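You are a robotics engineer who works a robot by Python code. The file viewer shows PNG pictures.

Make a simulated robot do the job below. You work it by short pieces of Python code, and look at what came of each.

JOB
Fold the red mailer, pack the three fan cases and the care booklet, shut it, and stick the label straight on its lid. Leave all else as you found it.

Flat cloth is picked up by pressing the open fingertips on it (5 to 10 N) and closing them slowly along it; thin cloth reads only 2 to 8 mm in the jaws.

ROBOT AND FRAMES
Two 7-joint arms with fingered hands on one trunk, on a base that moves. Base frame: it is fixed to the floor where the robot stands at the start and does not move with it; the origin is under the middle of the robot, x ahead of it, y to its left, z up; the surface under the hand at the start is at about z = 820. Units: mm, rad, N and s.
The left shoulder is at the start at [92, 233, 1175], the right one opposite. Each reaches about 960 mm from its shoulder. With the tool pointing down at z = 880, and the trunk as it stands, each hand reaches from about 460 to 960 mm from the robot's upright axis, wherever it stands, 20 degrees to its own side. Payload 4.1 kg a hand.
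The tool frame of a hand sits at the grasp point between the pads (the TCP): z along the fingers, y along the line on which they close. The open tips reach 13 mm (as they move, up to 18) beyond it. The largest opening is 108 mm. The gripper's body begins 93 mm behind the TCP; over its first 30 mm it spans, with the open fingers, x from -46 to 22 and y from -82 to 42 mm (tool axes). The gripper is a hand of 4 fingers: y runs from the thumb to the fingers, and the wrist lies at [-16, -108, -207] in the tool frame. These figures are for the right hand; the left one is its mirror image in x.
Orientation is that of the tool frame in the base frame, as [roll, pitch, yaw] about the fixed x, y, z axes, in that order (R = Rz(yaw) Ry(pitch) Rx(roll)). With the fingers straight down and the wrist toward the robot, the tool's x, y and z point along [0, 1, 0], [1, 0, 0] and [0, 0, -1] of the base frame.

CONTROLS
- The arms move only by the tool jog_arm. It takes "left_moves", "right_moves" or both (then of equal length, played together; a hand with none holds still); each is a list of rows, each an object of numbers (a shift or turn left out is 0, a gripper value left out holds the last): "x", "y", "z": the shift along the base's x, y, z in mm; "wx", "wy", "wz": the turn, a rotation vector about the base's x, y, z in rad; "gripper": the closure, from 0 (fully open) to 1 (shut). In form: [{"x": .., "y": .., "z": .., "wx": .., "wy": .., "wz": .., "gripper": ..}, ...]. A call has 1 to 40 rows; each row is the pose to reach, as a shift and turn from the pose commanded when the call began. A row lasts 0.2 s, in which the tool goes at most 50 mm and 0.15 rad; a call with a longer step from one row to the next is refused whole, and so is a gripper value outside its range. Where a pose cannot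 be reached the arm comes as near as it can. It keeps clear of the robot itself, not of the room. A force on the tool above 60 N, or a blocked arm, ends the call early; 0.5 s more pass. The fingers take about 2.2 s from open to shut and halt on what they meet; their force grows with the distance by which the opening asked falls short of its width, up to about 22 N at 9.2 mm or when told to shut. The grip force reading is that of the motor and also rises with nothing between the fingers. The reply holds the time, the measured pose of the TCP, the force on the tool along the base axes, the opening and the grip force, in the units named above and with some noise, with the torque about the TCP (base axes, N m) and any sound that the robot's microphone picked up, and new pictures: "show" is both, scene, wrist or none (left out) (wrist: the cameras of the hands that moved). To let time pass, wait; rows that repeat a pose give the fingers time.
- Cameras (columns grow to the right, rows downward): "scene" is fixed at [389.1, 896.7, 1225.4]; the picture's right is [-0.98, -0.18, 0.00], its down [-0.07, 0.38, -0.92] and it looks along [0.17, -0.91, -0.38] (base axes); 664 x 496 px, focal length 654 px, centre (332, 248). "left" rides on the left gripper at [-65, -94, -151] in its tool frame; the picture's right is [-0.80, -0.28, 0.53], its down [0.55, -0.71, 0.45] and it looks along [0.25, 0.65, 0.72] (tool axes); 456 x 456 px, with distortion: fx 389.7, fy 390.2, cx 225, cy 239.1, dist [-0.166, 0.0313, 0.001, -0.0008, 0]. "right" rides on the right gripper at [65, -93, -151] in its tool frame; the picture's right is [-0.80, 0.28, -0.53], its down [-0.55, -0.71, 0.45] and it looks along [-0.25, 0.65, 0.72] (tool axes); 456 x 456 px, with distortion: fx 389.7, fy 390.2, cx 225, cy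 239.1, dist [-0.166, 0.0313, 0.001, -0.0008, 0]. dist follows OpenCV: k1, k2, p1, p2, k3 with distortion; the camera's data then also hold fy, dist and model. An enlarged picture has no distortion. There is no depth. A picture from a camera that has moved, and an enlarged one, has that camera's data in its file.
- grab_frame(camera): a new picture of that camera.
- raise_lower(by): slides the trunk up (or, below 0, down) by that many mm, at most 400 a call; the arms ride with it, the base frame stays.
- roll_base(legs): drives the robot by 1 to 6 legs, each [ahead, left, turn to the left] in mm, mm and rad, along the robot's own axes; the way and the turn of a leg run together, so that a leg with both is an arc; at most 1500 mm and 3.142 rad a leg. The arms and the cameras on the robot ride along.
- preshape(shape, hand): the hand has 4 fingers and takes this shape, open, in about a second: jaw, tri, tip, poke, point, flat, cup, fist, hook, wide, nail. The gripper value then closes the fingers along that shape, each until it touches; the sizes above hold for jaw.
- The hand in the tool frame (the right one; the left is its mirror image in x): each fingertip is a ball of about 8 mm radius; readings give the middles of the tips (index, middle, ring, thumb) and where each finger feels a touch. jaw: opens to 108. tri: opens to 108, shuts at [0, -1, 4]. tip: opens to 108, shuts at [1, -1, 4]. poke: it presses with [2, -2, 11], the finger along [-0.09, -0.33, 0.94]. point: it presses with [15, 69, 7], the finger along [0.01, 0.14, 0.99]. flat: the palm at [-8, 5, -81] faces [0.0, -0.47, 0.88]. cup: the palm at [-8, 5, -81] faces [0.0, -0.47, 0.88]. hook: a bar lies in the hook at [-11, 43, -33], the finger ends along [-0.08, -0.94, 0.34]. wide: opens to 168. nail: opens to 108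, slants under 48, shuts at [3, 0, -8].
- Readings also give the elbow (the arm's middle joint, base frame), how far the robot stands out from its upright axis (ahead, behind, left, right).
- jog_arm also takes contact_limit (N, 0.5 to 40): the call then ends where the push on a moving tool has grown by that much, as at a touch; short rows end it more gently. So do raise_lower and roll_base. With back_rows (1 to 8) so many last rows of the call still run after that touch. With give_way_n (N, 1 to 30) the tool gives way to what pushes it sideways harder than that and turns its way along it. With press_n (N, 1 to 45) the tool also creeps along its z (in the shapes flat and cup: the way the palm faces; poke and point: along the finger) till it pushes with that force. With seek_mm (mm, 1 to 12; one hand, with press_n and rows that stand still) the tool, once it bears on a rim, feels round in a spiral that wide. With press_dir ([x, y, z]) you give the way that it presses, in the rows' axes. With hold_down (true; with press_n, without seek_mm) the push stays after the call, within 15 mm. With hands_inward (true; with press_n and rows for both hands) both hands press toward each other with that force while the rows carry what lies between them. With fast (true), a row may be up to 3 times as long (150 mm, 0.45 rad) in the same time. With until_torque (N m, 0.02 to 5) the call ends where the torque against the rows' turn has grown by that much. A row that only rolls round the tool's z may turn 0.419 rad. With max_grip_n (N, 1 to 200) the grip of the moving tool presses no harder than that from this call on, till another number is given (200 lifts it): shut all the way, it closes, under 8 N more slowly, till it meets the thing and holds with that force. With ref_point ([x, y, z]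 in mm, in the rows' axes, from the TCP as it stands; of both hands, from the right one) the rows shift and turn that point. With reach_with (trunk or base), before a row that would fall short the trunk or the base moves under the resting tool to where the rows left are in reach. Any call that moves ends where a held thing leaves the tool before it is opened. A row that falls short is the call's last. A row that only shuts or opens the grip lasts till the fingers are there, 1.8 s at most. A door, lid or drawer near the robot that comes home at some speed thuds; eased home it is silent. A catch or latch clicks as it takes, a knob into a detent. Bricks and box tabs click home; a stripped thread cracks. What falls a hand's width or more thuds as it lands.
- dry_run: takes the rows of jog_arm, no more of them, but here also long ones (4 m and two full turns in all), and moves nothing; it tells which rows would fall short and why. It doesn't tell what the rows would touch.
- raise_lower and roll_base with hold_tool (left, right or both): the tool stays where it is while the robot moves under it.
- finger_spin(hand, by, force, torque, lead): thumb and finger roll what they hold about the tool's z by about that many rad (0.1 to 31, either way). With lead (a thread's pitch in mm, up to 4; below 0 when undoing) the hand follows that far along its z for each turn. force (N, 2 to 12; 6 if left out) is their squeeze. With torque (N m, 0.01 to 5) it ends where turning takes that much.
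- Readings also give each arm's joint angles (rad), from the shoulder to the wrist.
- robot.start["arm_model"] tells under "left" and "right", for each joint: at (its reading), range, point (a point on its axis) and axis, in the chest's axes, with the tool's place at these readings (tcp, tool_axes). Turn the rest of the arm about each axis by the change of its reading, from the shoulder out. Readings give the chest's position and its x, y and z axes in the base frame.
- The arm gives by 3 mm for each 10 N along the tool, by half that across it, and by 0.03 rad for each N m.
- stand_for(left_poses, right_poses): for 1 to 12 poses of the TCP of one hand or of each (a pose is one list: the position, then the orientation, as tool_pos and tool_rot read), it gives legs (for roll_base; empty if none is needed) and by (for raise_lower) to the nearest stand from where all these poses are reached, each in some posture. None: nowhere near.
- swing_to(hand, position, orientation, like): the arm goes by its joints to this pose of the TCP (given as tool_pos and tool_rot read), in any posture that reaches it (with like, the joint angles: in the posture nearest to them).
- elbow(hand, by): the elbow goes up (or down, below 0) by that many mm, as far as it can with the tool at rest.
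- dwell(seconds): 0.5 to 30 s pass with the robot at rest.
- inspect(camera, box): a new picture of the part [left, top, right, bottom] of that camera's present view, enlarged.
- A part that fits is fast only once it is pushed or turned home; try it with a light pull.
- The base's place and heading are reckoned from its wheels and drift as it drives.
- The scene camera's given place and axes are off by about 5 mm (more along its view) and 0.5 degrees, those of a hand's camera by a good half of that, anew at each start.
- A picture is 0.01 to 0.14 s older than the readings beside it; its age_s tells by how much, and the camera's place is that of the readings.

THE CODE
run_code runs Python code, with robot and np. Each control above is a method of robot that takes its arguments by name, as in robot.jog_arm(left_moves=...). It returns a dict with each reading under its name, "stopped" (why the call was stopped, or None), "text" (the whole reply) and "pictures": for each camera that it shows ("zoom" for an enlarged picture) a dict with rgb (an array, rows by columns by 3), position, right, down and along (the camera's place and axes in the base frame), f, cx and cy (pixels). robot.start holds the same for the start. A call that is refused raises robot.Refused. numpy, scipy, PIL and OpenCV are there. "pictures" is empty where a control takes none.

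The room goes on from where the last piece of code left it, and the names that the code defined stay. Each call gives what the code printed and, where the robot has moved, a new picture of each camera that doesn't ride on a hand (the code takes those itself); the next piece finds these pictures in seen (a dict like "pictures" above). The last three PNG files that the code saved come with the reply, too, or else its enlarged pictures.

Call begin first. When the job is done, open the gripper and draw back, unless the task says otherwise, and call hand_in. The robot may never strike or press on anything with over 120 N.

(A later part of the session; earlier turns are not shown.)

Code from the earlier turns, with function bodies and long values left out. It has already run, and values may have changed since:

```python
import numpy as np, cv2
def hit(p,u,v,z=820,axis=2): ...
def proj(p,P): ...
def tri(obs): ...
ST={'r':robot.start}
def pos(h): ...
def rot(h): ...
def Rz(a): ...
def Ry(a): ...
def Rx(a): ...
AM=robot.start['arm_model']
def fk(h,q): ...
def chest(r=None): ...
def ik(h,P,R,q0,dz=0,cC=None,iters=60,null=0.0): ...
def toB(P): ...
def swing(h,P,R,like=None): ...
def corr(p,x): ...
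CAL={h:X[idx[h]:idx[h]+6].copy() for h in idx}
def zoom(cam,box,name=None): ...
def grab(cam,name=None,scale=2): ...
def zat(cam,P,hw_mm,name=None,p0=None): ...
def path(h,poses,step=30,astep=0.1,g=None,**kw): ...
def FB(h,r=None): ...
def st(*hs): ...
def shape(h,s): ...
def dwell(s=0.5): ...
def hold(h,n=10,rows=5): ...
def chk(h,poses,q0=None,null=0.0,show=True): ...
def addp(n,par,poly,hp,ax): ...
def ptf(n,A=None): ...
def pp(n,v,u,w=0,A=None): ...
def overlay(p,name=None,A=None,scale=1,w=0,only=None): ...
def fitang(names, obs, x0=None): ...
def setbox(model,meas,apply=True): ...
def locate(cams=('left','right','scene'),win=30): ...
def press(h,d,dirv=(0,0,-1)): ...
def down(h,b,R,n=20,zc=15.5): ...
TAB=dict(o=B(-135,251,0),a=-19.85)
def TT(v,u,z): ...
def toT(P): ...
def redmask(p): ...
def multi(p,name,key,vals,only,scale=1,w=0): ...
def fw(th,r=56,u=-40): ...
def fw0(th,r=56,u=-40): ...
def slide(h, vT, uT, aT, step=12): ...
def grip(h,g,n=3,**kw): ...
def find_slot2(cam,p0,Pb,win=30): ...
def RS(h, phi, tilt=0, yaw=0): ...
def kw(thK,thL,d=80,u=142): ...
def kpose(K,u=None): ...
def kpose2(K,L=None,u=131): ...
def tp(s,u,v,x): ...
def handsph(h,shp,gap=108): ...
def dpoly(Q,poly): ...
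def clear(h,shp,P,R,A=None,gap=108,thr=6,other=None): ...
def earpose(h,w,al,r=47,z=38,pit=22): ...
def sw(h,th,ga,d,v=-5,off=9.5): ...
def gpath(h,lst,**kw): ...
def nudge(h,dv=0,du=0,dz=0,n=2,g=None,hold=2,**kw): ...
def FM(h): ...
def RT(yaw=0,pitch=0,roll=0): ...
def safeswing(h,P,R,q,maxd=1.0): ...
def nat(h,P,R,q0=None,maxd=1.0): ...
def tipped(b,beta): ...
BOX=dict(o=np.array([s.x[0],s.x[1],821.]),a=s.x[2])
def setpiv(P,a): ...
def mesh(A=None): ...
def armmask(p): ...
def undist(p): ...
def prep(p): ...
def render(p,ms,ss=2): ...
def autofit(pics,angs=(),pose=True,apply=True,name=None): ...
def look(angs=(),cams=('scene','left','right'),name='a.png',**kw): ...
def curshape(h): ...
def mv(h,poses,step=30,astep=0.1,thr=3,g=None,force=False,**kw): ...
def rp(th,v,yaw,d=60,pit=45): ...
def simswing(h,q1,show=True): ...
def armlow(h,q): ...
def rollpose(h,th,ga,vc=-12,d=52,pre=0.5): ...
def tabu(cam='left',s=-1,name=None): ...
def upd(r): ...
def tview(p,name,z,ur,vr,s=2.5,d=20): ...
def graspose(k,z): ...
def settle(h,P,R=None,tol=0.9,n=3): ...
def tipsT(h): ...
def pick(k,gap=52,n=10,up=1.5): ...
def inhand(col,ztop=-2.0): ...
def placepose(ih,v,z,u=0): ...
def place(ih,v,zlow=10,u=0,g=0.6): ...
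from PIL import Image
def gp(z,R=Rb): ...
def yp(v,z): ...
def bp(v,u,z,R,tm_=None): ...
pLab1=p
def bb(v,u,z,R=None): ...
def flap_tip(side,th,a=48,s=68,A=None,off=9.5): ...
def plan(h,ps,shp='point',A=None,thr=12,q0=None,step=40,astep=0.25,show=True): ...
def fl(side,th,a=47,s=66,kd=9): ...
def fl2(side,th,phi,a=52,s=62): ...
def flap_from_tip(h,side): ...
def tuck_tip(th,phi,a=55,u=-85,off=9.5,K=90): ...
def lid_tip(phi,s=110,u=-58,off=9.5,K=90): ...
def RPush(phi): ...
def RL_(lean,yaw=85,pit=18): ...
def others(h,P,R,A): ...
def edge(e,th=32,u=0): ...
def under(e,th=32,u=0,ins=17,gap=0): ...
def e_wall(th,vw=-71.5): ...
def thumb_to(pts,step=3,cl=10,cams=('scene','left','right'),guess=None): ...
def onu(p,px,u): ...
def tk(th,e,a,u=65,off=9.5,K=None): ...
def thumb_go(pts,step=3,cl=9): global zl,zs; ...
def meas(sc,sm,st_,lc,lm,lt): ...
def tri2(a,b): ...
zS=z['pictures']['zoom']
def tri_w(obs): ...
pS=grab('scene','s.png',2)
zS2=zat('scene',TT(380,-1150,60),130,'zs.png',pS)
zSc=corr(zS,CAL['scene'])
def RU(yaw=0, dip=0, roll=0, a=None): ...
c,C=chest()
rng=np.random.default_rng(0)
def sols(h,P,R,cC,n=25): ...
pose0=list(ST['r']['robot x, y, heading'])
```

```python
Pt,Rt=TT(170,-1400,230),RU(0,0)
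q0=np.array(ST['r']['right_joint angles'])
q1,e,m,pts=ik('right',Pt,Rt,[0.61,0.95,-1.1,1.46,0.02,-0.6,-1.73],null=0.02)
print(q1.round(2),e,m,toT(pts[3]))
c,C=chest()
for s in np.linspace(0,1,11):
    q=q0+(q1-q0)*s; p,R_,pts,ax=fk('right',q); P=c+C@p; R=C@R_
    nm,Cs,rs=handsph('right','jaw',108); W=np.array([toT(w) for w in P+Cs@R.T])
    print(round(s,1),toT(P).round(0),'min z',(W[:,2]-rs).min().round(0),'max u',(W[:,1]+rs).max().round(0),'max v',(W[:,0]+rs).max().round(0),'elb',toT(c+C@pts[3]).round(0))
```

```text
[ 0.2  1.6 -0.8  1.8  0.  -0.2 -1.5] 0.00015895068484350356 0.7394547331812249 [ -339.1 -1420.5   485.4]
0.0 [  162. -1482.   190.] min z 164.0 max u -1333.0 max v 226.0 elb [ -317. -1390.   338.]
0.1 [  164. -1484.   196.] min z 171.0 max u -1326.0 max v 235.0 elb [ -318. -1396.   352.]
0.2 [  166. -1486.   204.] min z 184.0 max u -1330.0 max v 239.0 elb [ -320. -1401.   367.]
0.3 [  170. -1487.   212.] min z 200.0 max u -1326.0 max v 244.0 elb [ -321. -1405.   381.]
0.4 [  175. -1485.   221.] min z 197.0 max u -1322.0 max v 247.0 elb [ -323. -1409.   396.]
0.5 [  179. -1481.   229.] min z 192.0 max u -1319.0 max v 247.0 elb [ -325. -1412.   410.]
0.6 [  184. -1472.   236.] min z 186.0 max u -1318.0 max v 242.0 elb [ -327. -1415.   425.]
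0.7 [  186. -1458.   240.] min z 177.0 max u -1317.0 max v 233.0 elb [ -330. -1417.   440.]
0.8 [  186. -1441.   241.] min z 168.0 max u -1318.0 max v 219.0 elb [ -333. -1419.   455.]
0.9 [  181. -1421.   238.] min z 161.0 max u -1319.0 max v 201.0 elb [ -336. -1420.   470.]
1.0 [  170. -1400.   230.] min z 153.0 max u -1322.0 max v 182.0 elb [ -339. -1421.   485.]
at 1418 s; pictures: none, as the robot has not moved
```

```python
q1,e,m,pts=ik('right',Pt,Rt,[0.4,1.1,-0.9,1.75,0.0,-0.55,-1.7],null=0.0)
print(q1.round(2),e,m,toT(pts[3]))
r=swing('right',Pt,Rt,q1); st('right')
q=plan('right',[(TT(170,-1177,150),RU(0,0)),(TT(220,-1177,110),RU(0,0))],'jaw')
```

```text
[ 0.1  1.6 -0.8  1.8  0.1 -0.2 -1.6] 0.0026933126904116313 0.720693588708575 [ -342.9 -1420.9   478.8]
right tcpB [   -1.3 -1158.4   231.3] F_B [1.  0.5 0.1] gap 104.6 gf 0.0 elbB [ -517.7 -1173.9   483.5] q [0.14, 1.63, -0.76, 1.8, 0.09, -0.22, -1.59]
  t 1421.8  [] []
  [-1.0, -1121.0, 218.0] [0.18, 1.58, -0.8, 1.87, 0.07, -0.33, -1.6] e 0.0 m 0.65 low (282, 410) 
  [-0.0, -1084.0, 204.0] [0.21, 1.52, -0.82, 1.93, 0.05, -0.44, -1.61] e 0.0 m 0.58 low (261, 373) 
  [-0.0, -1047.0, 191.0] [0.23, 1.46, -0.85, 1.98, 0.02, -0.55, -1.62] e 0.0 m 0.53 low (244, 336) 
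  [0.0, -1010.0, 177.0] [0.26, 1.38, -0.89, 2.02, -0.01, -0.65, -1.64] e 0.0 m 0.49 low (230, 300) 
  [1.0, -973.0, 164.0] [0.29, 1.29, -0.92, 2.05, -0.04, -0.76, -1.65] e 0.0 m 0.46 low (216, 265) 
  [1.0, -936.0, 150.0] [0.32, 1.2, -0.96, 2.06, -0.07, -0.85, -1.66] e 0.0 m 0.45 low (203, 232) 
  [26.0, -937.0, 130.0] [0.35, 1.14, -0.98, 1.96, -0.07, -0.81, -1.69] e 0.0 m 0.56 low (180, 213) 
  [51.0, -937.0, 110.0] [0.39, 1.08, -0.99, 1.84, -0.06, -0.76, -1.7] e 0.0 m 0.67 low (160, 196) 
every row is in reach
at 1422 s; pictures: scene
```

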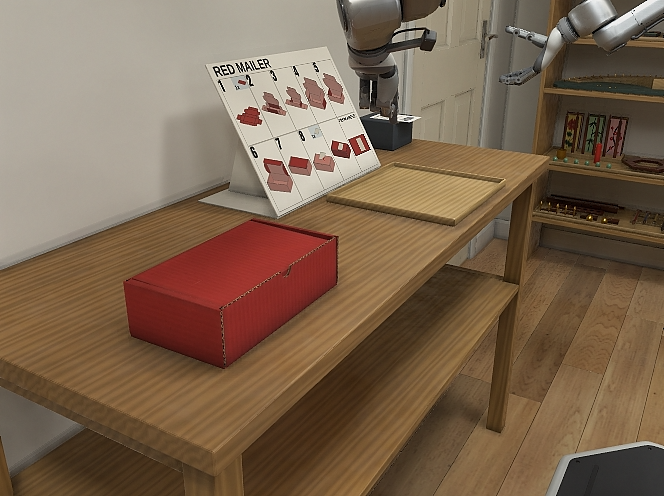

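```python
mv('right',[(TT(170,-1177,150),RU(0,0)),(TT(230,-1177,130),RU(0,0))],g=0.6); 
print(settle('right',TT(230,-1177,130),RU(0,0))); st('right'); print(ST['r']['right_fingertips'])
pR=grab('right','r.png'); pL=grab('left')
zL=zat('left',TT(330,-1177,80),150,'zl.png',pL)
```

```text
[-0.7 -0.3  0.6]
right tcpB [  61.8 -936.5  129.4] F_B [-0.4  0.6 -0.5] gap 41.9 gf 0.1 elbB [ -413.6 -1111.3   311.1] q [0.42, 1.1, -0.98, 1.88, -0.01, -0.78, -1.73]
  t 1426.6  [] []
[[9.2, 28.8, 5.5], [-9.5, 28.0, 4.1], [-26.6, 30.6, -0.3], [-2.1, -30.1, 3.1]]
at 1427 s; pictures: scene, r.png, zl.png
```

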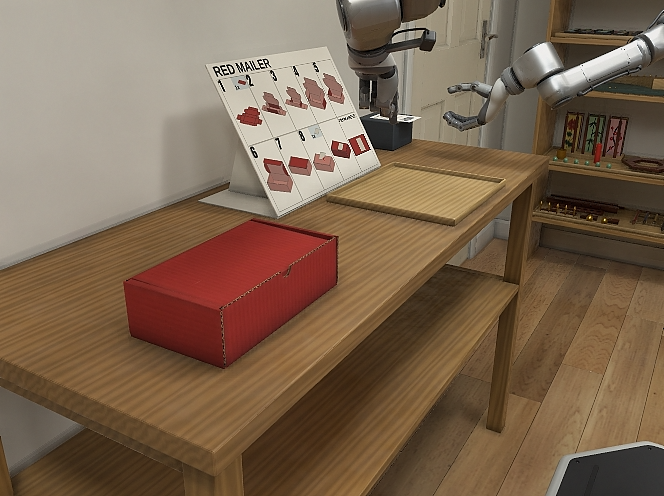

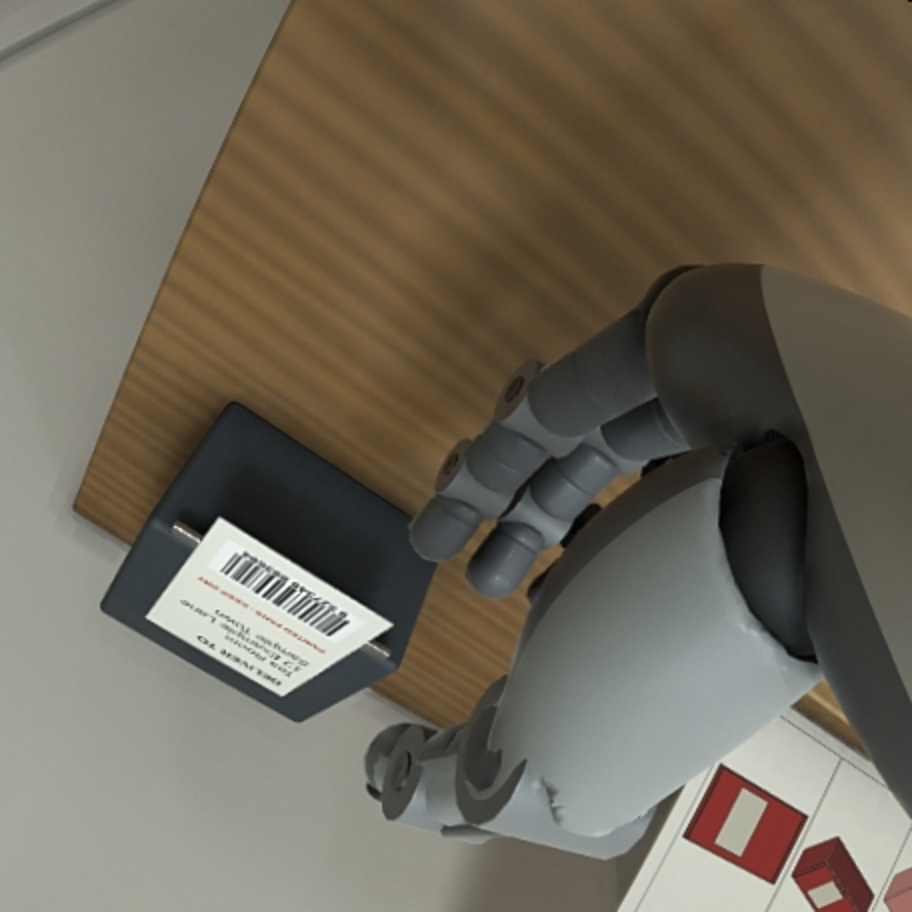

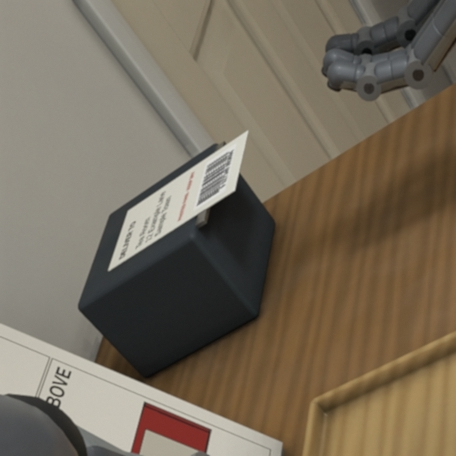

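```python
from scipy.optimize import least_squares
zR=zoom('right',[45,215,215,385],'zr.png')
def white_quad(p,seed,thr=None):
    im=p['rgb'].astype(float); g=im.min(2); 
    thr=thr or 0.5*(np.percentile(g[int(seed[1])-12:int(seed[1])+12,int(seed[0])-12:int(seed[0])+12],85)+50)
    m=(g>thr).astype(np.uint8); m=cv2.morphologyEx(m,cv2.MORPH_CLOSE,np.ones((3,3),np.uint8))
    cs,_=cv2.findContours(m,cv2.RETR_EXTERNAL,cv2.CHAIN_APPROX_NONE)
    for c_ in cs:
        if cv2.pointPolygonTest(c_,(float(seed[0]),float(seed[1])),False)>=0: return c_[:,0].astype(float),thr
obs={'NR':((218/2,517/2),(248.5,130.5)),'NL':((393/2,624/2),(236,190)),'FL':((283/2,696/2),(108,270.5)),'FR':((146/2,618/2),(127,211))}
LC={}
for k,(a,b) in obs.items():
    X,e=tri([(pR,a[0]-.25,a[1]-.25),(zL,*b)]); LC[k]=toT(X); print(k,toT(X).round(1),np.round(e,1),'R-only',toT(hit(pR,a[0]-.25,a[1]-.25,z=901)).round(1))
print(np.linalg.norm(LC['NR']-LC['NL']),np.linalg.norm(LC['FL']-LC['NL']),np.linalg.norm(LC['FR']-LC['NR']))
print('bar',toT(hit(pR,175/2,524/2,z=899)),toT(hit(pR,390/2,653/2,z=899)))
```

```text
NR [  326.8 -1228.8    75.9] [0.6 0.6] R-only [  318.6 -1229.     80. ]
NL [  325.7 -1153.1    76. ] [0.4 0.4] R-only [  318.3 -1155.6    80. ]
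FL [  439.9 -1152.7    76.2] [1. 1.] R-only [  427.9 -1155.3    80. ]
FR [  441.1 -1228.3    76.1] [1. 1.] R-only [  428.8 -1228.6    80. ]
75.70888312040233 114.24955875817493 114.31681669337404
bar [  342.7 -1239.8    78. ] [  342.  -1143.8    78. ]
at 1427 s; pictures: zr.png
```

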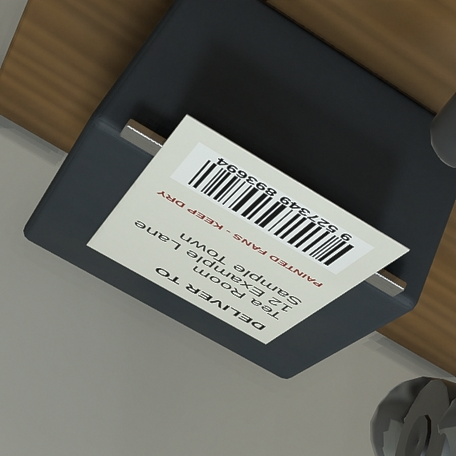

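```python
X,e=tri([(zR,403,287),(zL,200,222)]); print('bar left end',toT(X).round(1),e)
for z in (72,74,76): print(z,toT(hit(zR,130,119,z=821+z)).round(1),toT(hit(zR,122,133,z=821+z)).round(1))
for k,px in dict(NR=(187,114),NL=(411,249.5),FL=(269,343.5),FR=(86,244.5)).items(): print(k,toT(hit(zR,*px,z=897)).round(1))
uL=-1190.8+1.0
mv('right',[(TT(290,uL,77),RU(0.4,0))],g=0.74)
print(settle('right',TT(290,uL,77),RU(0.4,0))); st('right'); print(np.round(tipsT('right'),1))
pR=grab('right','r.png'); zL=zat('left',TT(320,-1190,76),70,'zl.png')
```

```text
bar left end [  353.2 -1140.7    74.6] [1.8571418226713812, 1.857141822671366]
72 [  350.9 -1240.1    72. ] [  360.7 -1239.7    72. ]
74 [  347.2 -1240.     74. ] [  357.  -1239.7    74. ]
76 [  343.6 -1240.     76. ] [  353.2 -1239.7    76. ]
NR [  324.9 -1228.1    76. ]
NL [  324.8 -1152.4    76. ]
FL [  436.9 -1152.2    76. ]
FR [  438.4 -1228.5    76. ]
[-0.7  0.2  0.1]
right tcpB [ 121.8 -950.7   76.9] F_B [ 0.4 -0.1 -0.6] gap 29.4 gf 0.1 elbB [ -378.2 -1080.2   286.4] q [0.49, 0.96, -1.01, 1.55, -0.0, -0.6, -1.77]
  t 1429.1  [] []
[[  294.7 -1198.9    56. ]
 [  294.4 -1179.3    54.5]
 [  290.7 -1162.     53.9]
 [  293.6 -1188.6    98.7]]
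at 1429 s; pictures: scene, r.png, zl.png
```

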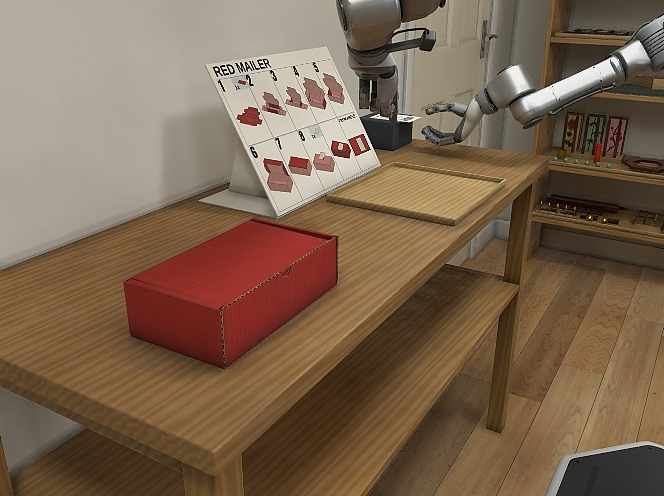

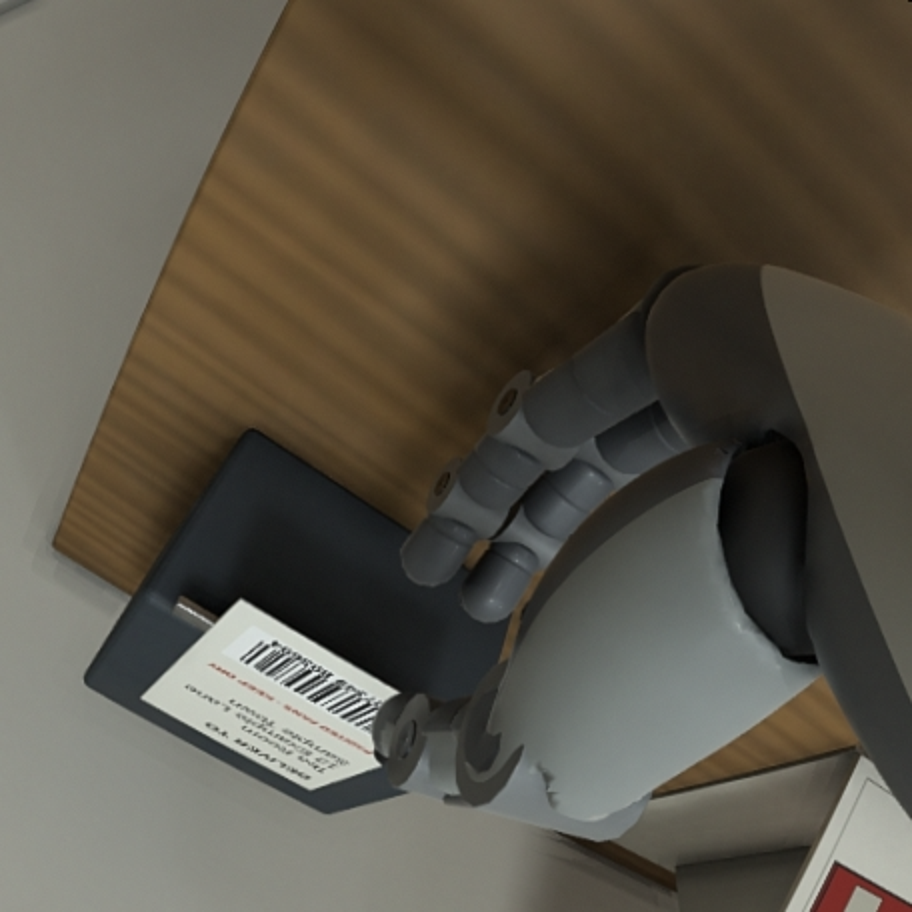

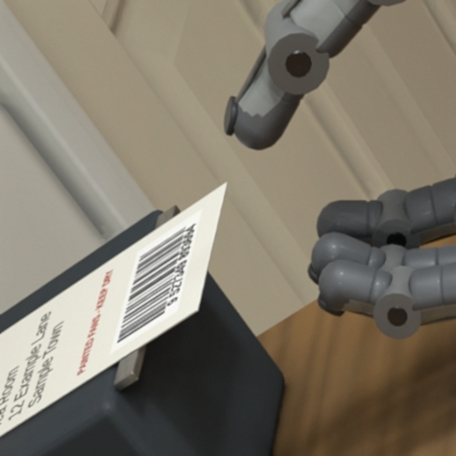

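```python
zR2=zoom('right',[55,265,215,425])
for k,(a,b) in dict(NR=((240.5,599),(187,114)),FR=((141,698),(86,244.5)),FL=((311,790),(269,343.5))).items():
    X,e=tri([(pR,a[0]/2-.25,a[1]/2-.25),(zR,*b)]); print(k,toT(X).round(1),np.round(e,1),toT(hit(pR,a[0]/2-.25,a[1]/2-.25,z=897)).round(1))
r=path('right',[(TT(333.5,uL,76.5),RU(0.4,0))],step=8,contact_limit=3)
print(r['stopped'],settle('right',TT(333.5,uL,76.5),RU(0.4,0))); st('right'); print(np.round(tipsT('right'),1))
pR=grab('right','r.png'); zL=zat('left',TT(335,-1190,76),70,'zl.png')
```

```text
NR [  329.5 -1227.6    73. ] [0.4 0.4] [  322.7 -1228.3    76. ]
FR [  445.7 -1227.7    72.6] [0.7 0.7] [  433.6 -1228.2    76. ]
FL [  445.4 -1150.     72.5] [0. 0.] [  433.9 -1153.9    76. ]
None [0.6 0.  0.4]
right tcpB [ 164.  -951.6   76.1] F_B [ 0.1 -0.5 -0.3] gap 29.4 gf 0.0 elbB [ -346.4 -1055.1   286.8] q [0.59, 0.9, -1.05, 1.4, 0.05, -0.55, -1.81]
  t 1431.9  [] []
[[  337.  -1199.3    55.2]
 [  336.7 -1179.8    53.7]
 [  333.  -1162.4    52.9]
 [  335.7 -1188.7    97.9]]
at 1432 s; pictures: scene, r.png, zl.png
```

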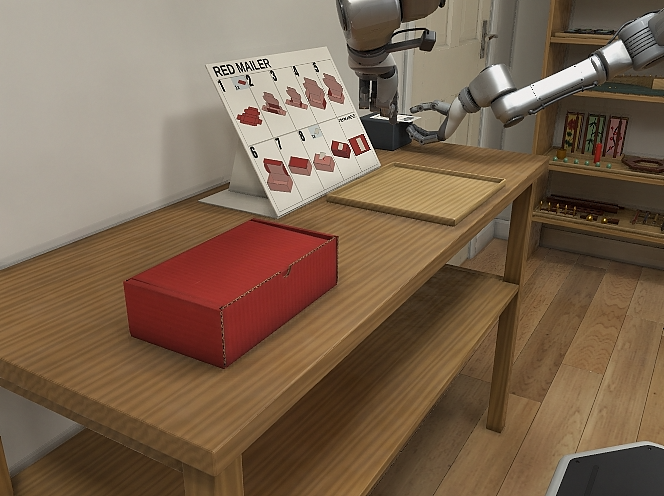

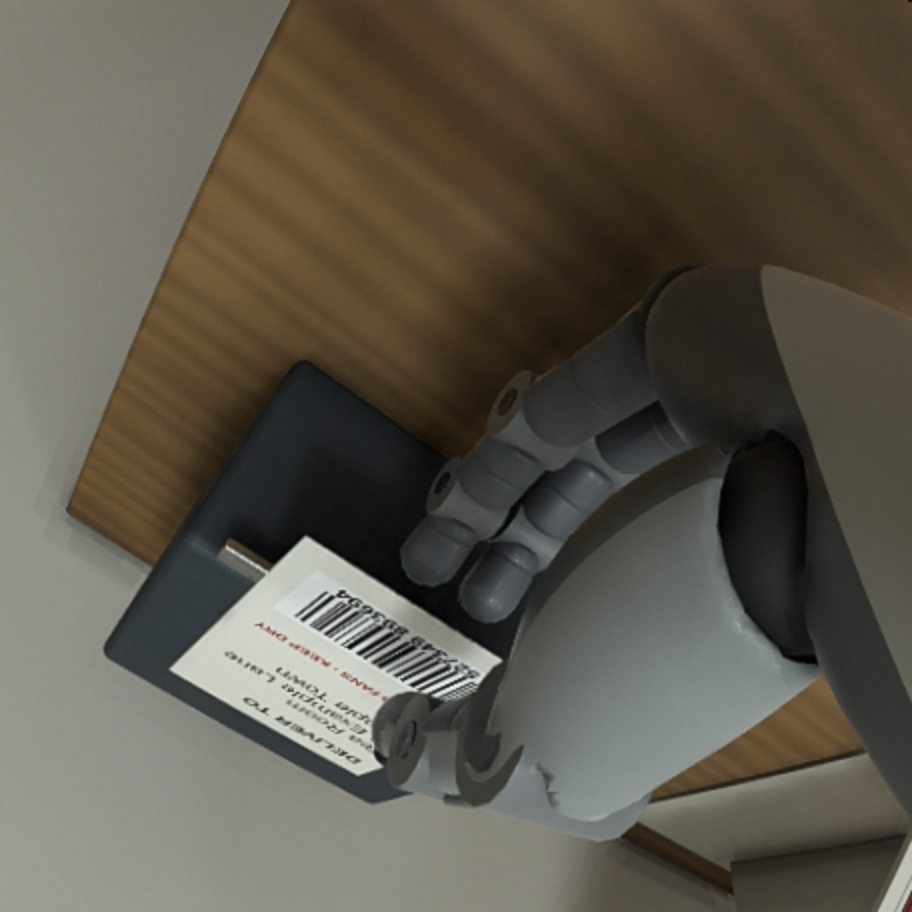

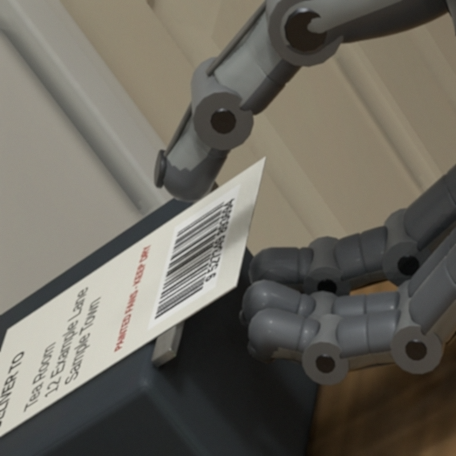

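```python
T=tipsT('right')
print([proj(zL,TT(*t)).round(0).tolist() for t in T])
im=Image.fromarray(zL['rgb']).resize((912,912),Image.BICUBIC); from PIL import ImageDraw; d=ImageDraw.Draw(im)
for t in T:
    u,v=proj(zL,TT(*t))[0]*2+.5; r_=8*zL['f']/np.linalg.norm(TT(*t)-zL['position'])*2
    d.ellipse([u-r_,v-r_,u+r_,v+r_],outline='red')
im.save('zl.png')
def labfit(obs,x0):
    # obs: list of (pic,corner name,(u,v)); x: v,u,z of the centre, yaw,pitch,roll (deg), table frame
    cs=dict(NR=(-57.15,-38.1),NL=(-57.15,38.1),FL=(57.15,38.1),FR=(57.15,-38.1))
    def f(x):
        R_=Rz(x[3])@Ry(x[4])@Rx(x[5]); return np.concatenate([(proj(p,TT(*(x[:3]+R_@np.r_[cs[k],0])))[0]-px)*390/p['f'] for p,k,px in obs]+[x[4:6]*W_])
    s=least_squares(f,np.array(x0,float)); return s.x,np.abs(s.fun).max()
W_=3
print(labfit([(pR,'NR',np.array((306,536))/2-.25),(pR,'FR',np.array((170,669))/2-.25),(pR,'FL',np.array((357,775))/2-.25)],[383,-1190,76,0,0,0]))
print(labfit([(zR,k,np.array(px)) for k,px in dict(NR=(187,114),NL=(411,249.5),FL=(269,343.5),FR=(86,244.5)).items()],[383,-1190,76,0,0,0]))
```

```text
[[[270.0, 277.0]], [[267.0, 314.0]], [[271.0, 341.0]], [[186.0, 180.0]]]
(array([  386.4, -1190.2,    74.3,    -0.2,    -0.1,     0.1]), np.float64(0.29459472932032144))
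(array([  382.9, -1190. ,    75.3,     0.1,     0.1,    -0. ]), np.float64(0.5892335653314593))
at 1432 s; pictures: zl.png
```

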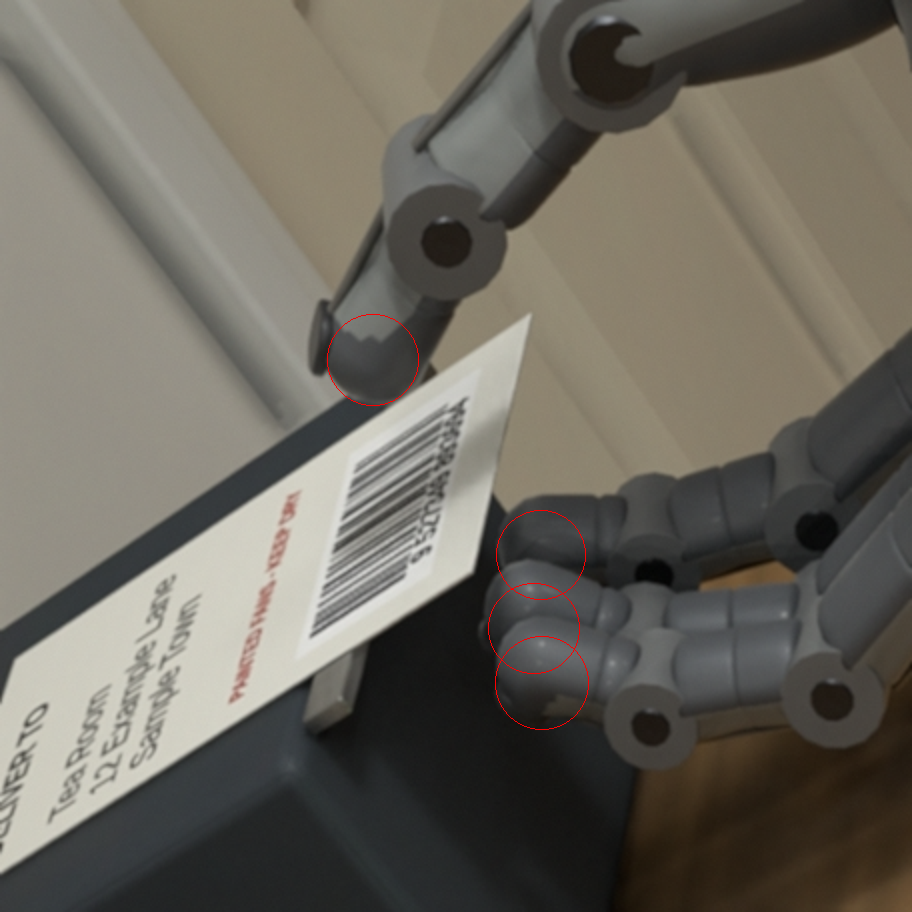

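```python
Pg=TT(335.5,uL,75.0)
print(settle('right',Pg,RU(0.3,0),tol=0.6))
r=grip('right',0.88,3,max_grip_n=10); st('right'); print(np.round(tipsT('right'),1))
zat('left',TT(345,-1190,76),60,'zl0.png')
r=grip('right',1.0,5,max_grip_n=10); st('right'); print(np.round(tipsT('right'),1),toT(pos('right')))
pR=grab('right','r.png'); zL=zat('left',TT(360,-1190,76),90,'zl.png')
```

```text
[ 1.2  0.  -0.1]
right tcpB [ 165.6 -952.    75. ] F_B [0.7 0.4 0.2] gap 13.2 gf 0.1 elbB [ -344.5 -1054.6   282.1] q [0.59, 0.9, -1.05, 1.4, 0.06, -0.55, -1.81]
  t 1435.4  [] []
[[  338.5 -1199.9    61.4]
 [  338.7 -1180.9    61.4]
 [  334.7 -1163.1    60.5]
 [  338.2 -1190.8    91.4]]
right tcpB [ 165.7 -951.9   75.3] F_B [ 0.2 -1.2  0.8] gap 0.2 gf 9.3 elbB [ -344.5 -1054.6   282.1] q [0.59, 0.89, -1.05, 1.4, 0.06, -0.55, -1.81]
  t 1437.3  [] ['right_touch: [[8.4, 1.4, 2.9], [-9.2, -0.4, 4.4], [-27.3, -2.0, -1.0], [1.2, 0.2, 4.2]]']
[[  338.9 -1199.7    69.4]
 [  338.4 -1180.5    70.2]
 [  334.6 -1163.4    70.9]
 [  337.  -1191.2    81.6]] [  334.6 -1190.4    75.3]
at 1437 s; pictures: scene, zl0.png, r.png, zl.png
```

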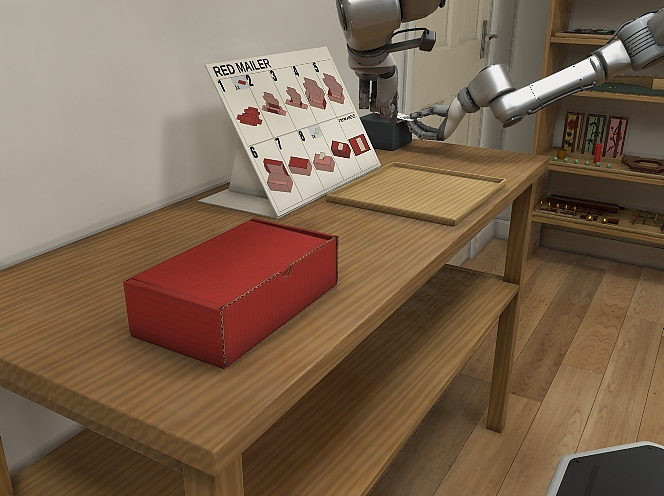

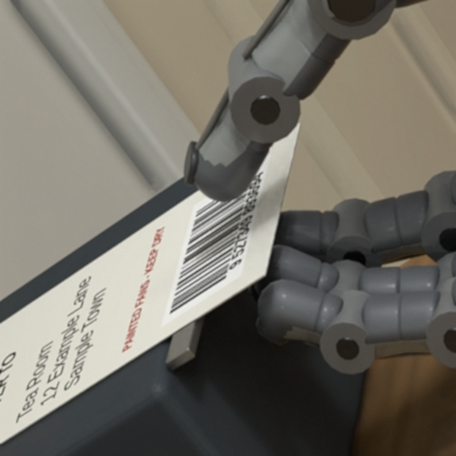

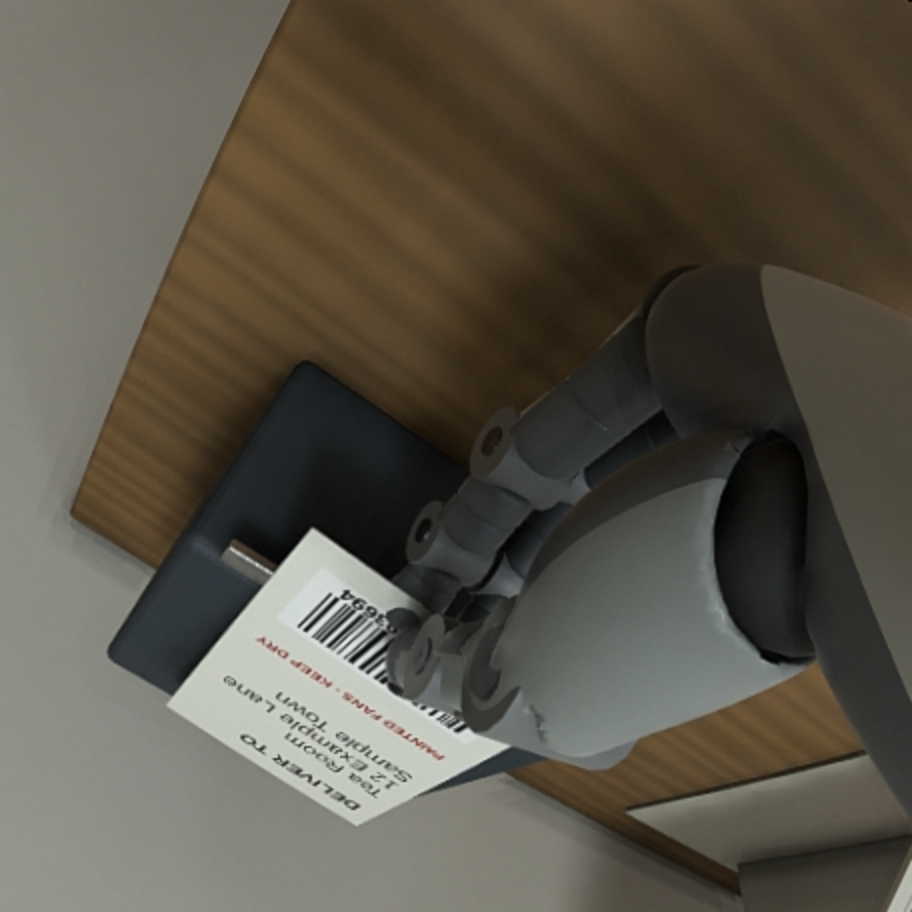

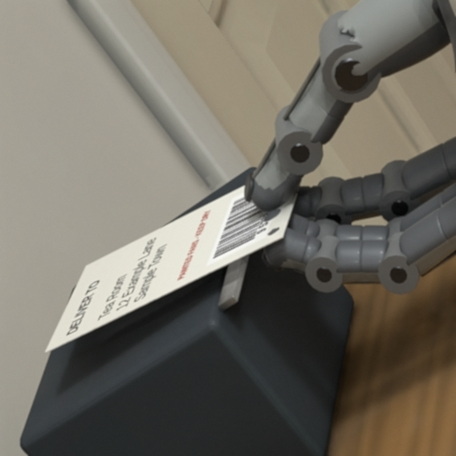

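```python
W_=0
print(labfit([(pR,'NR',np.array((311,527))/2-.25),(pR,'FR',np.array((166,706))/2-.25),(pR,'FL',np.array((357,825))/2-.25),(zL,'NL',np.array((282.5,239))),(zL,'FL',np.array((47.5,350.5))),(zL,'FR',np.array((80.5,267)))],[383,-1190,80,0,-7,0]))
P0=toT(pos('right'))
r=path('right',[(TT(P0[0]-2,P0[1],P0[2]+12),rot('right')),(TT(P0[0]-25,P0[1],P0[2]+35),rot('right'))],step=4,contact_limit=4); st('right')
pR=grab('right','r.png'); zL=zat('left',TT(350,-1190,105),110,'zl.png')
```

```text
(array([  382.9, -1189. ,    81.6,     1.6,    -6.7,     4.8]), np.float64(2.1736879839857908))
right tcpB [ 139.7 -950.9  111.5] F_B [-1.3 -0.6  0. ] gap 0.2 gf 10.1 elbB [ -362.9 -1080.7   307.6] q [0.58, 1.0, -1.05, 1.58, 0.08, -0.64, -1.78]
  t 1440.4  [] ['right_touch: [[8.8, 2.5, 2.6], [-9.4, -1.0, 3.5], [-25.7, -3.1, -1.0], [1.1, 0.9, 3.7]]']
at 1440 s; pictures: scene, r.png, zl.png
```

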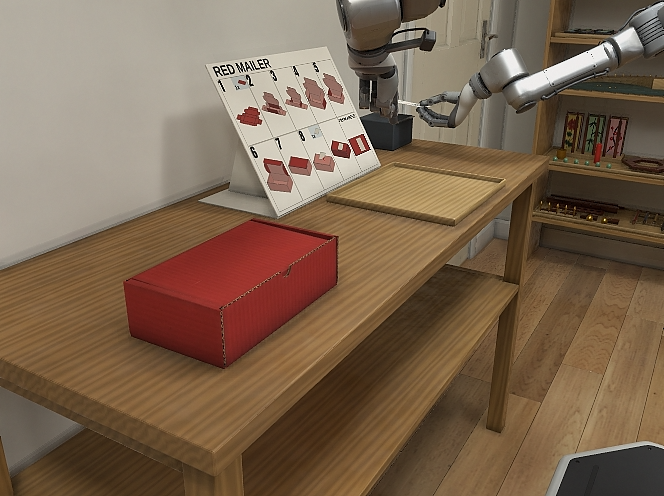

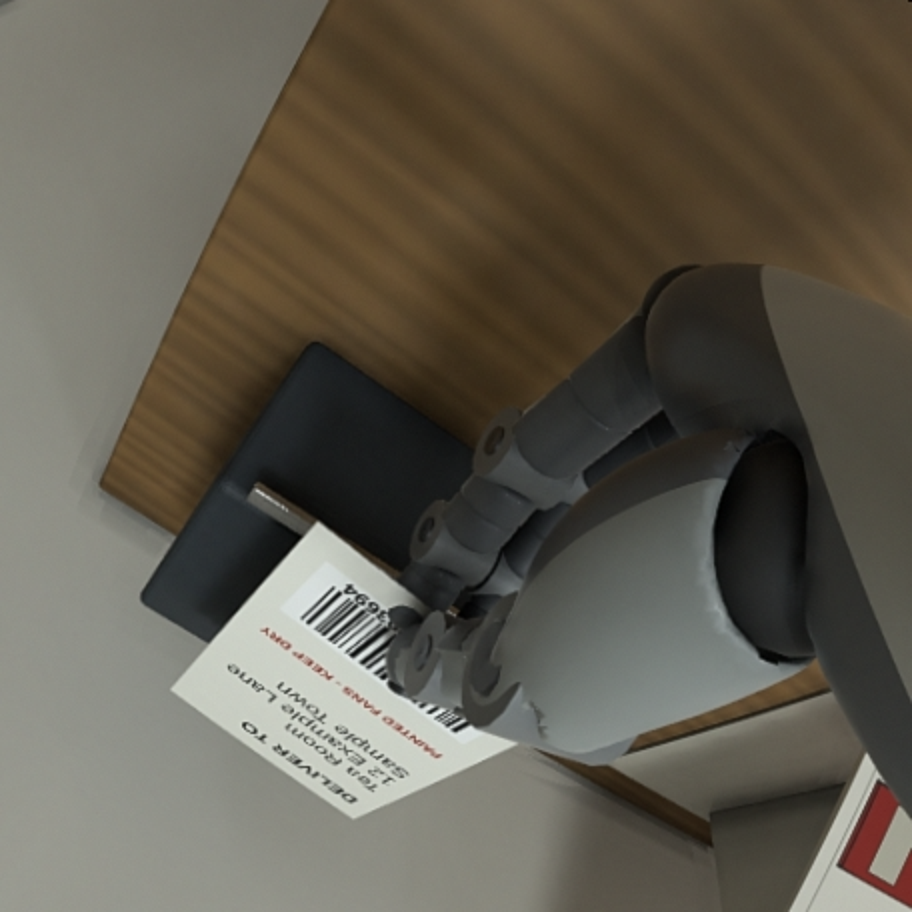

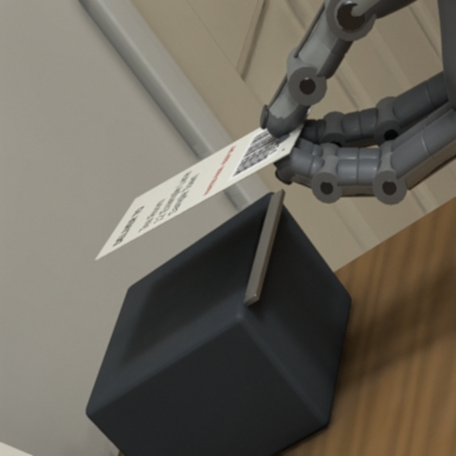

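```python
def lab_corners(p,guess,w=6):
    # refine the label's corners by fitting lines to its edges; guess: dict of px
    return guess
za=zoom('right',[70,240,270,440],'za.png')
r=upd(robot.dwell(seconds=4)); st('right')
zb=zoom('right',[70,240,270,440],'zb.png')
a=za['rgb'].astype(int); b=zb['rgb'].astype(int)
Image.fromarray(np.clip(128+(a-b),0,255).astype(np.uint8)).save('zd.png')
```

```text
right tcpB [ 139.9 -950.9  111.3] F_B [-0.5 -0.8  0.5] gap 0.2 gf 10.1 elbB [ -361.  -1082.7   310.6] q [0.58, 1.0, -1.05, 1.58, 0.08, -0.64, -1.78]
  t 1444.4  [] ['right_touch: [[8.5, 1.0, 2.8], [-9.0, -1.1, 4.3], [-27.1, -2.4, -1.5], [1.0, -0.3, 2.7]]']
at 1444 s; pictures: scene, za.png, zb.png, zd.png
```

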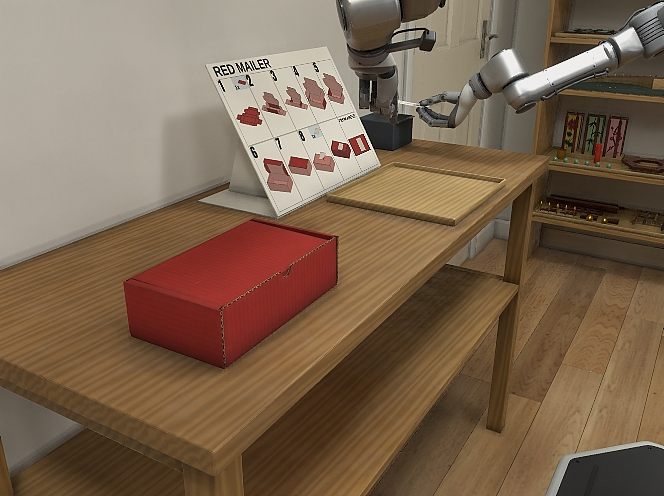

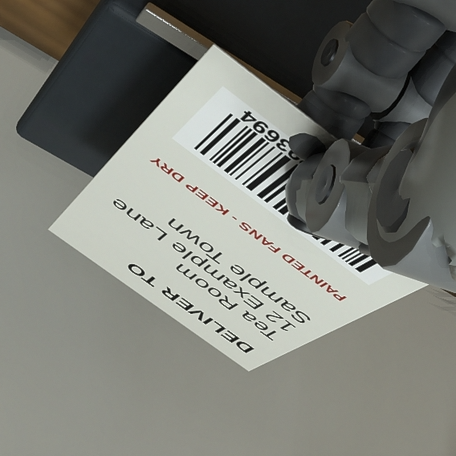

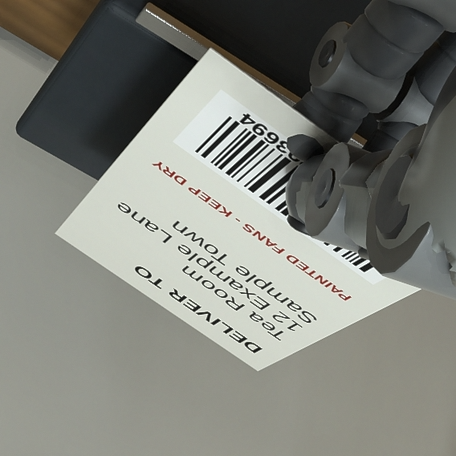

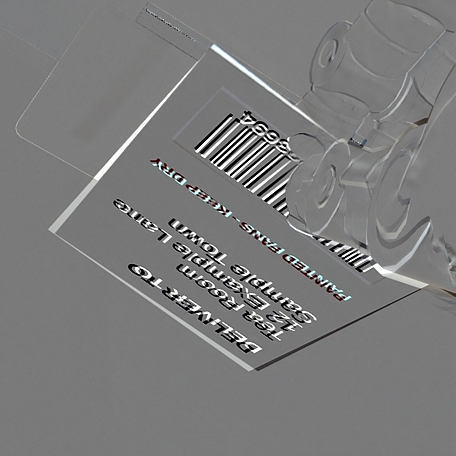

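```python
from scipy.ndimage import map_coordinates, gaussian_filter
LH,LW=57.15,38.1
R0U=np.array([[0,-1,0],[0,0,-1],[1,0,0]],float).T   # tool axes in 'level' frame (v,u,z)
def lab_world(x,P=None,R=None):
    # x: label centre (v,u,z) relative to the TCP in the hand's level frame, yaw,pitch,roll
    P=pos('right') if P is None else P; R=rot('right') if R is None else R
    F=R@R0U.T; return P+F@x[:3], F@Rz(x[3])@Ry(x[4])@Rx(x[5])
def lab_samples(kind='hand'):
    S=[]
    for t in np.linspace(-52,52,22): S.append(((t,-LW),(0,-1)))
    for t in np.linspace(-34,34,16): S.append(((LH,t),(1,0)))
    for t in np.linspace(-20 if kind=='hand' else -52,52,16): S.append(((t,LW),(0,1)))
    for t in np.linspace(-35,-20 if kind=='hand' else 35,8 if kind=='hand' else 16): S.append(((-LH,t),(-1,0)))
    return S
def edge_obs(p,C_,R_,S,w,chan=None):
    im=p['rgb'].astype(float); g=gaussian_filter(im[...,1],0.7); out=[]
    for (a,b),n in S:
        X=C_+R_@np.array([a,b,0.]); t3=R_@np.array([-n[1],n[0],0.]); q=proj(p,[X,X+t3,X+R_@np.array([n[0],n[1],0.])])
        t=q[1]-q[0]; t/=np.linalg.norm(t); nn=np.array([t[1],-t[0]]); nn*=np.sign(nn@(q[2]-q[0]))
        s=np.arange(-w,w+.01,.25); pts=q[0]+s[:,None]*nn
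        if pts.min()<2 or pts[:,0].max()>g.shape[1]-3 or pts[:,1].max()>g.shape[0]-3: continue
        pr=np.mean([map_coordinates(g,(pts+t*k)[:,::-1].T,order=1) for k in (-2,-1,0,1,2)],0); d=-np.gradient(pr); i=d.argmax()
        if d[i]<1.5 or i<2 or i>len(s)-3: continue
        j=slice(max(0,i-4),i+5); ww=np.maximum(d[j]-0.4*d[i],0); so=(s[j]*ww).sum()/ww.sum()
        out.append((np.array([a,b,0.]),q[0]+so*nn,nn))
    return out
def fit_hand(pics,x0,ws=(12,5,3),name=None):
    x=np.array(x0,float); P,R=pos('right'),rot('right')
    for w in ws:
        C_,R_=lab_world(x,P,R); O=[(p,edge_obs(p,C_,R_,lab_samples(),w)) for p in pics]
        def f(x):
            C_,R_=lab_world(x,P,R)
            return np.concatenate([((proj(p,C_+np.array([o[0] for o in ob])@R_.T)-np.array([o[1] for o in ob]))*np.array([o[2] for o in ob])).sum(1) for p,ob in O])
        s=least_squares(f,x,loss='soft_l1',f_scale=0.5); x=s.x
    if name:
        C_,R_=lab_world(x,P,R); p=pics[0]; im=Image.fromarray(p['rgb']).resize((912,912),Image.BICUBIC); d=ImageDraw.Draw(im)
        q=proj(p,C_+np.array([[-LH,-LW,0],[LH,-LW,0],[LH,LW,0],[-LH,LW,0],[-LH,-LW,0]])@R_.T)*2+.5; d.line([tuple(v) for v in q],fill='red'); im.save(name)
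    return x,np.median(np.abs(s.fun)),len(s.fun)
def init_hand(p,px,x0):
    cs=dict(NR=(-LH,-LW),NL=(-LH,LW),FL=(LH,LW),FR=(LH,-LW))
    def f(x):
        C_,R_=lab_world(x); return np.concatenate([proj(p,C_+R_@np.r_[cs[k],0])[0]-np.array(v) for k,v in px.items()]+[(x-x0)*0.05])
    return least_squares(f,np.array(x0,float)).x
np.set_printoptions(precision=2,suppress=True)
xa=init_hand(za,dict(NR=(215,44),FR=(48,230),FL=(249,371)),np.array([48,0,6,0,-6,5.])); print(fit_hand([za],xa))
xb=init_hand(zb,dict(NR=(210,48),FR=(54,235),FL=(258,371)),np.array([48,0,6,0,-6,5.])); xb,e,n=fit_hand([zb],xb,name='fit.png'); print(xb,e,n)
def track(name=None):
    global xl
    z=zoom('right',[70,240,270,440]); xl,e,n=fit_hand([z],xl,name=name); print('t',ST['r']['clock'],xl,round(e,2),n); return z
xl=xb
for i in range(3):
    upd(robot.dwell(seconds=0.7)); track()
```

```text
(array([49.07,  0.19,  4.09,  0.91, -5.22,  7.57]), np.float64(0.07039574488788933), 62)
[49.02  1.42  3.81  2.23 -4.76  6.87] 0.0717741109899693 62
t 1445.1 [49.03  1.27  3.8   2.05 -4.77  6.88] 0.07 62
t 1445.8 [49.02  1.27  3.8   2.05 -4.76  6.88] 0.07 62
t 1446.5 [49.27  1.02  3.51  1.79 -4.44  6.46] 0.06 62
at 1446 s; pictures: scene, fit.png
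```

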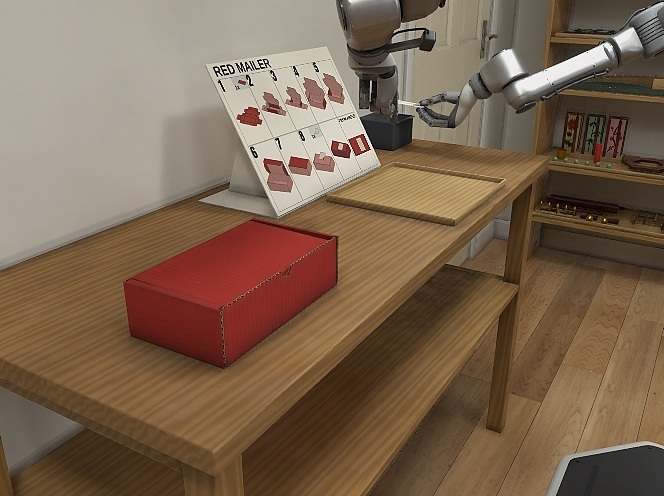

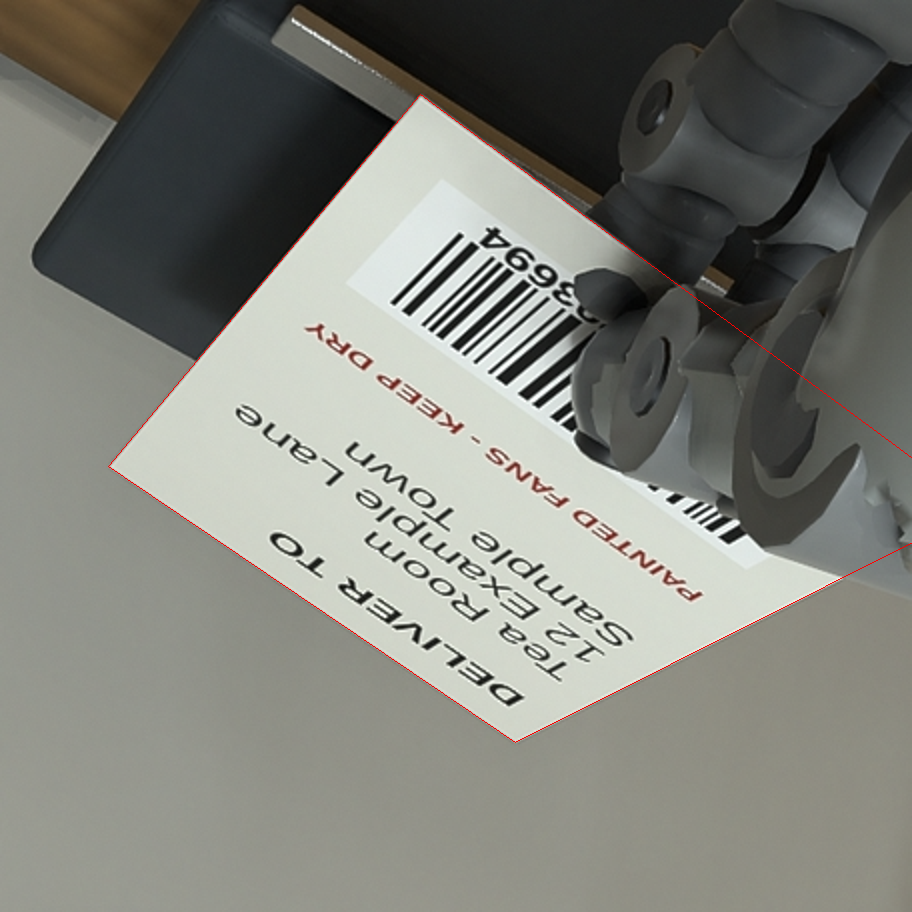

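```python
mv('right',[(TT(240,-1185,160),RU(0,3,-3)),(TT(150,-1150,190),RU(0,8,-6))],step=30); track()
r=upd(robot.roll_base(legs=[[-22,610,0]])); st(); print(ST['r']['robot x, y, heading'],pose0)
track('fit.png')
print('L',toB(pos('left')),'R',toB(pos('right')))
pL=grab('left','l.png'); pR=grab('right','r.png')
```

```text
t 1448.4 [49.56  0.12  3.68  1.41 -4.51  6.46] 0.02 62
left tcpB [-39.15 271.02 175.7 ] F_B [-0.06 -0.13 -0.8 ] gap 0.0 gf 0.0 elbB [-273.48  577.94  587.4 ] q [1.62, 1.22, -2.01, 2.05, 1.85, -0.21, -0.36]
right tcpB [ -31.39 -282.43  188.5 ] F_B [-0.64  0.63 -0.8 ] gap 0.2 gf 10.3 elbB [-430.91 -513.53  385.4 ] q [0.52, 1.3, -1.09, 2.28, 0.18, -1.12, -1.76]
  t 1452.5  [] ['right_touch: [[8.6, 0.8, 2.5], [-8.6, -0.5, 3.8], [-26.7, -3.6, -0.2], [1.3, -0.4, 3.8]]']
[78.4, 440.1, -0.35] [71.0, 420.2, -0.358]
t 1452.5 [50.42  2.94  3.49  1.14 -4.39  6.23] 0.03 62
L [-39.15 271.02 175.7 ] R [ -31.39 -282.43  188.5 ]
at 1452 s; pictures: scene, fit.png, l.png, r.png
```

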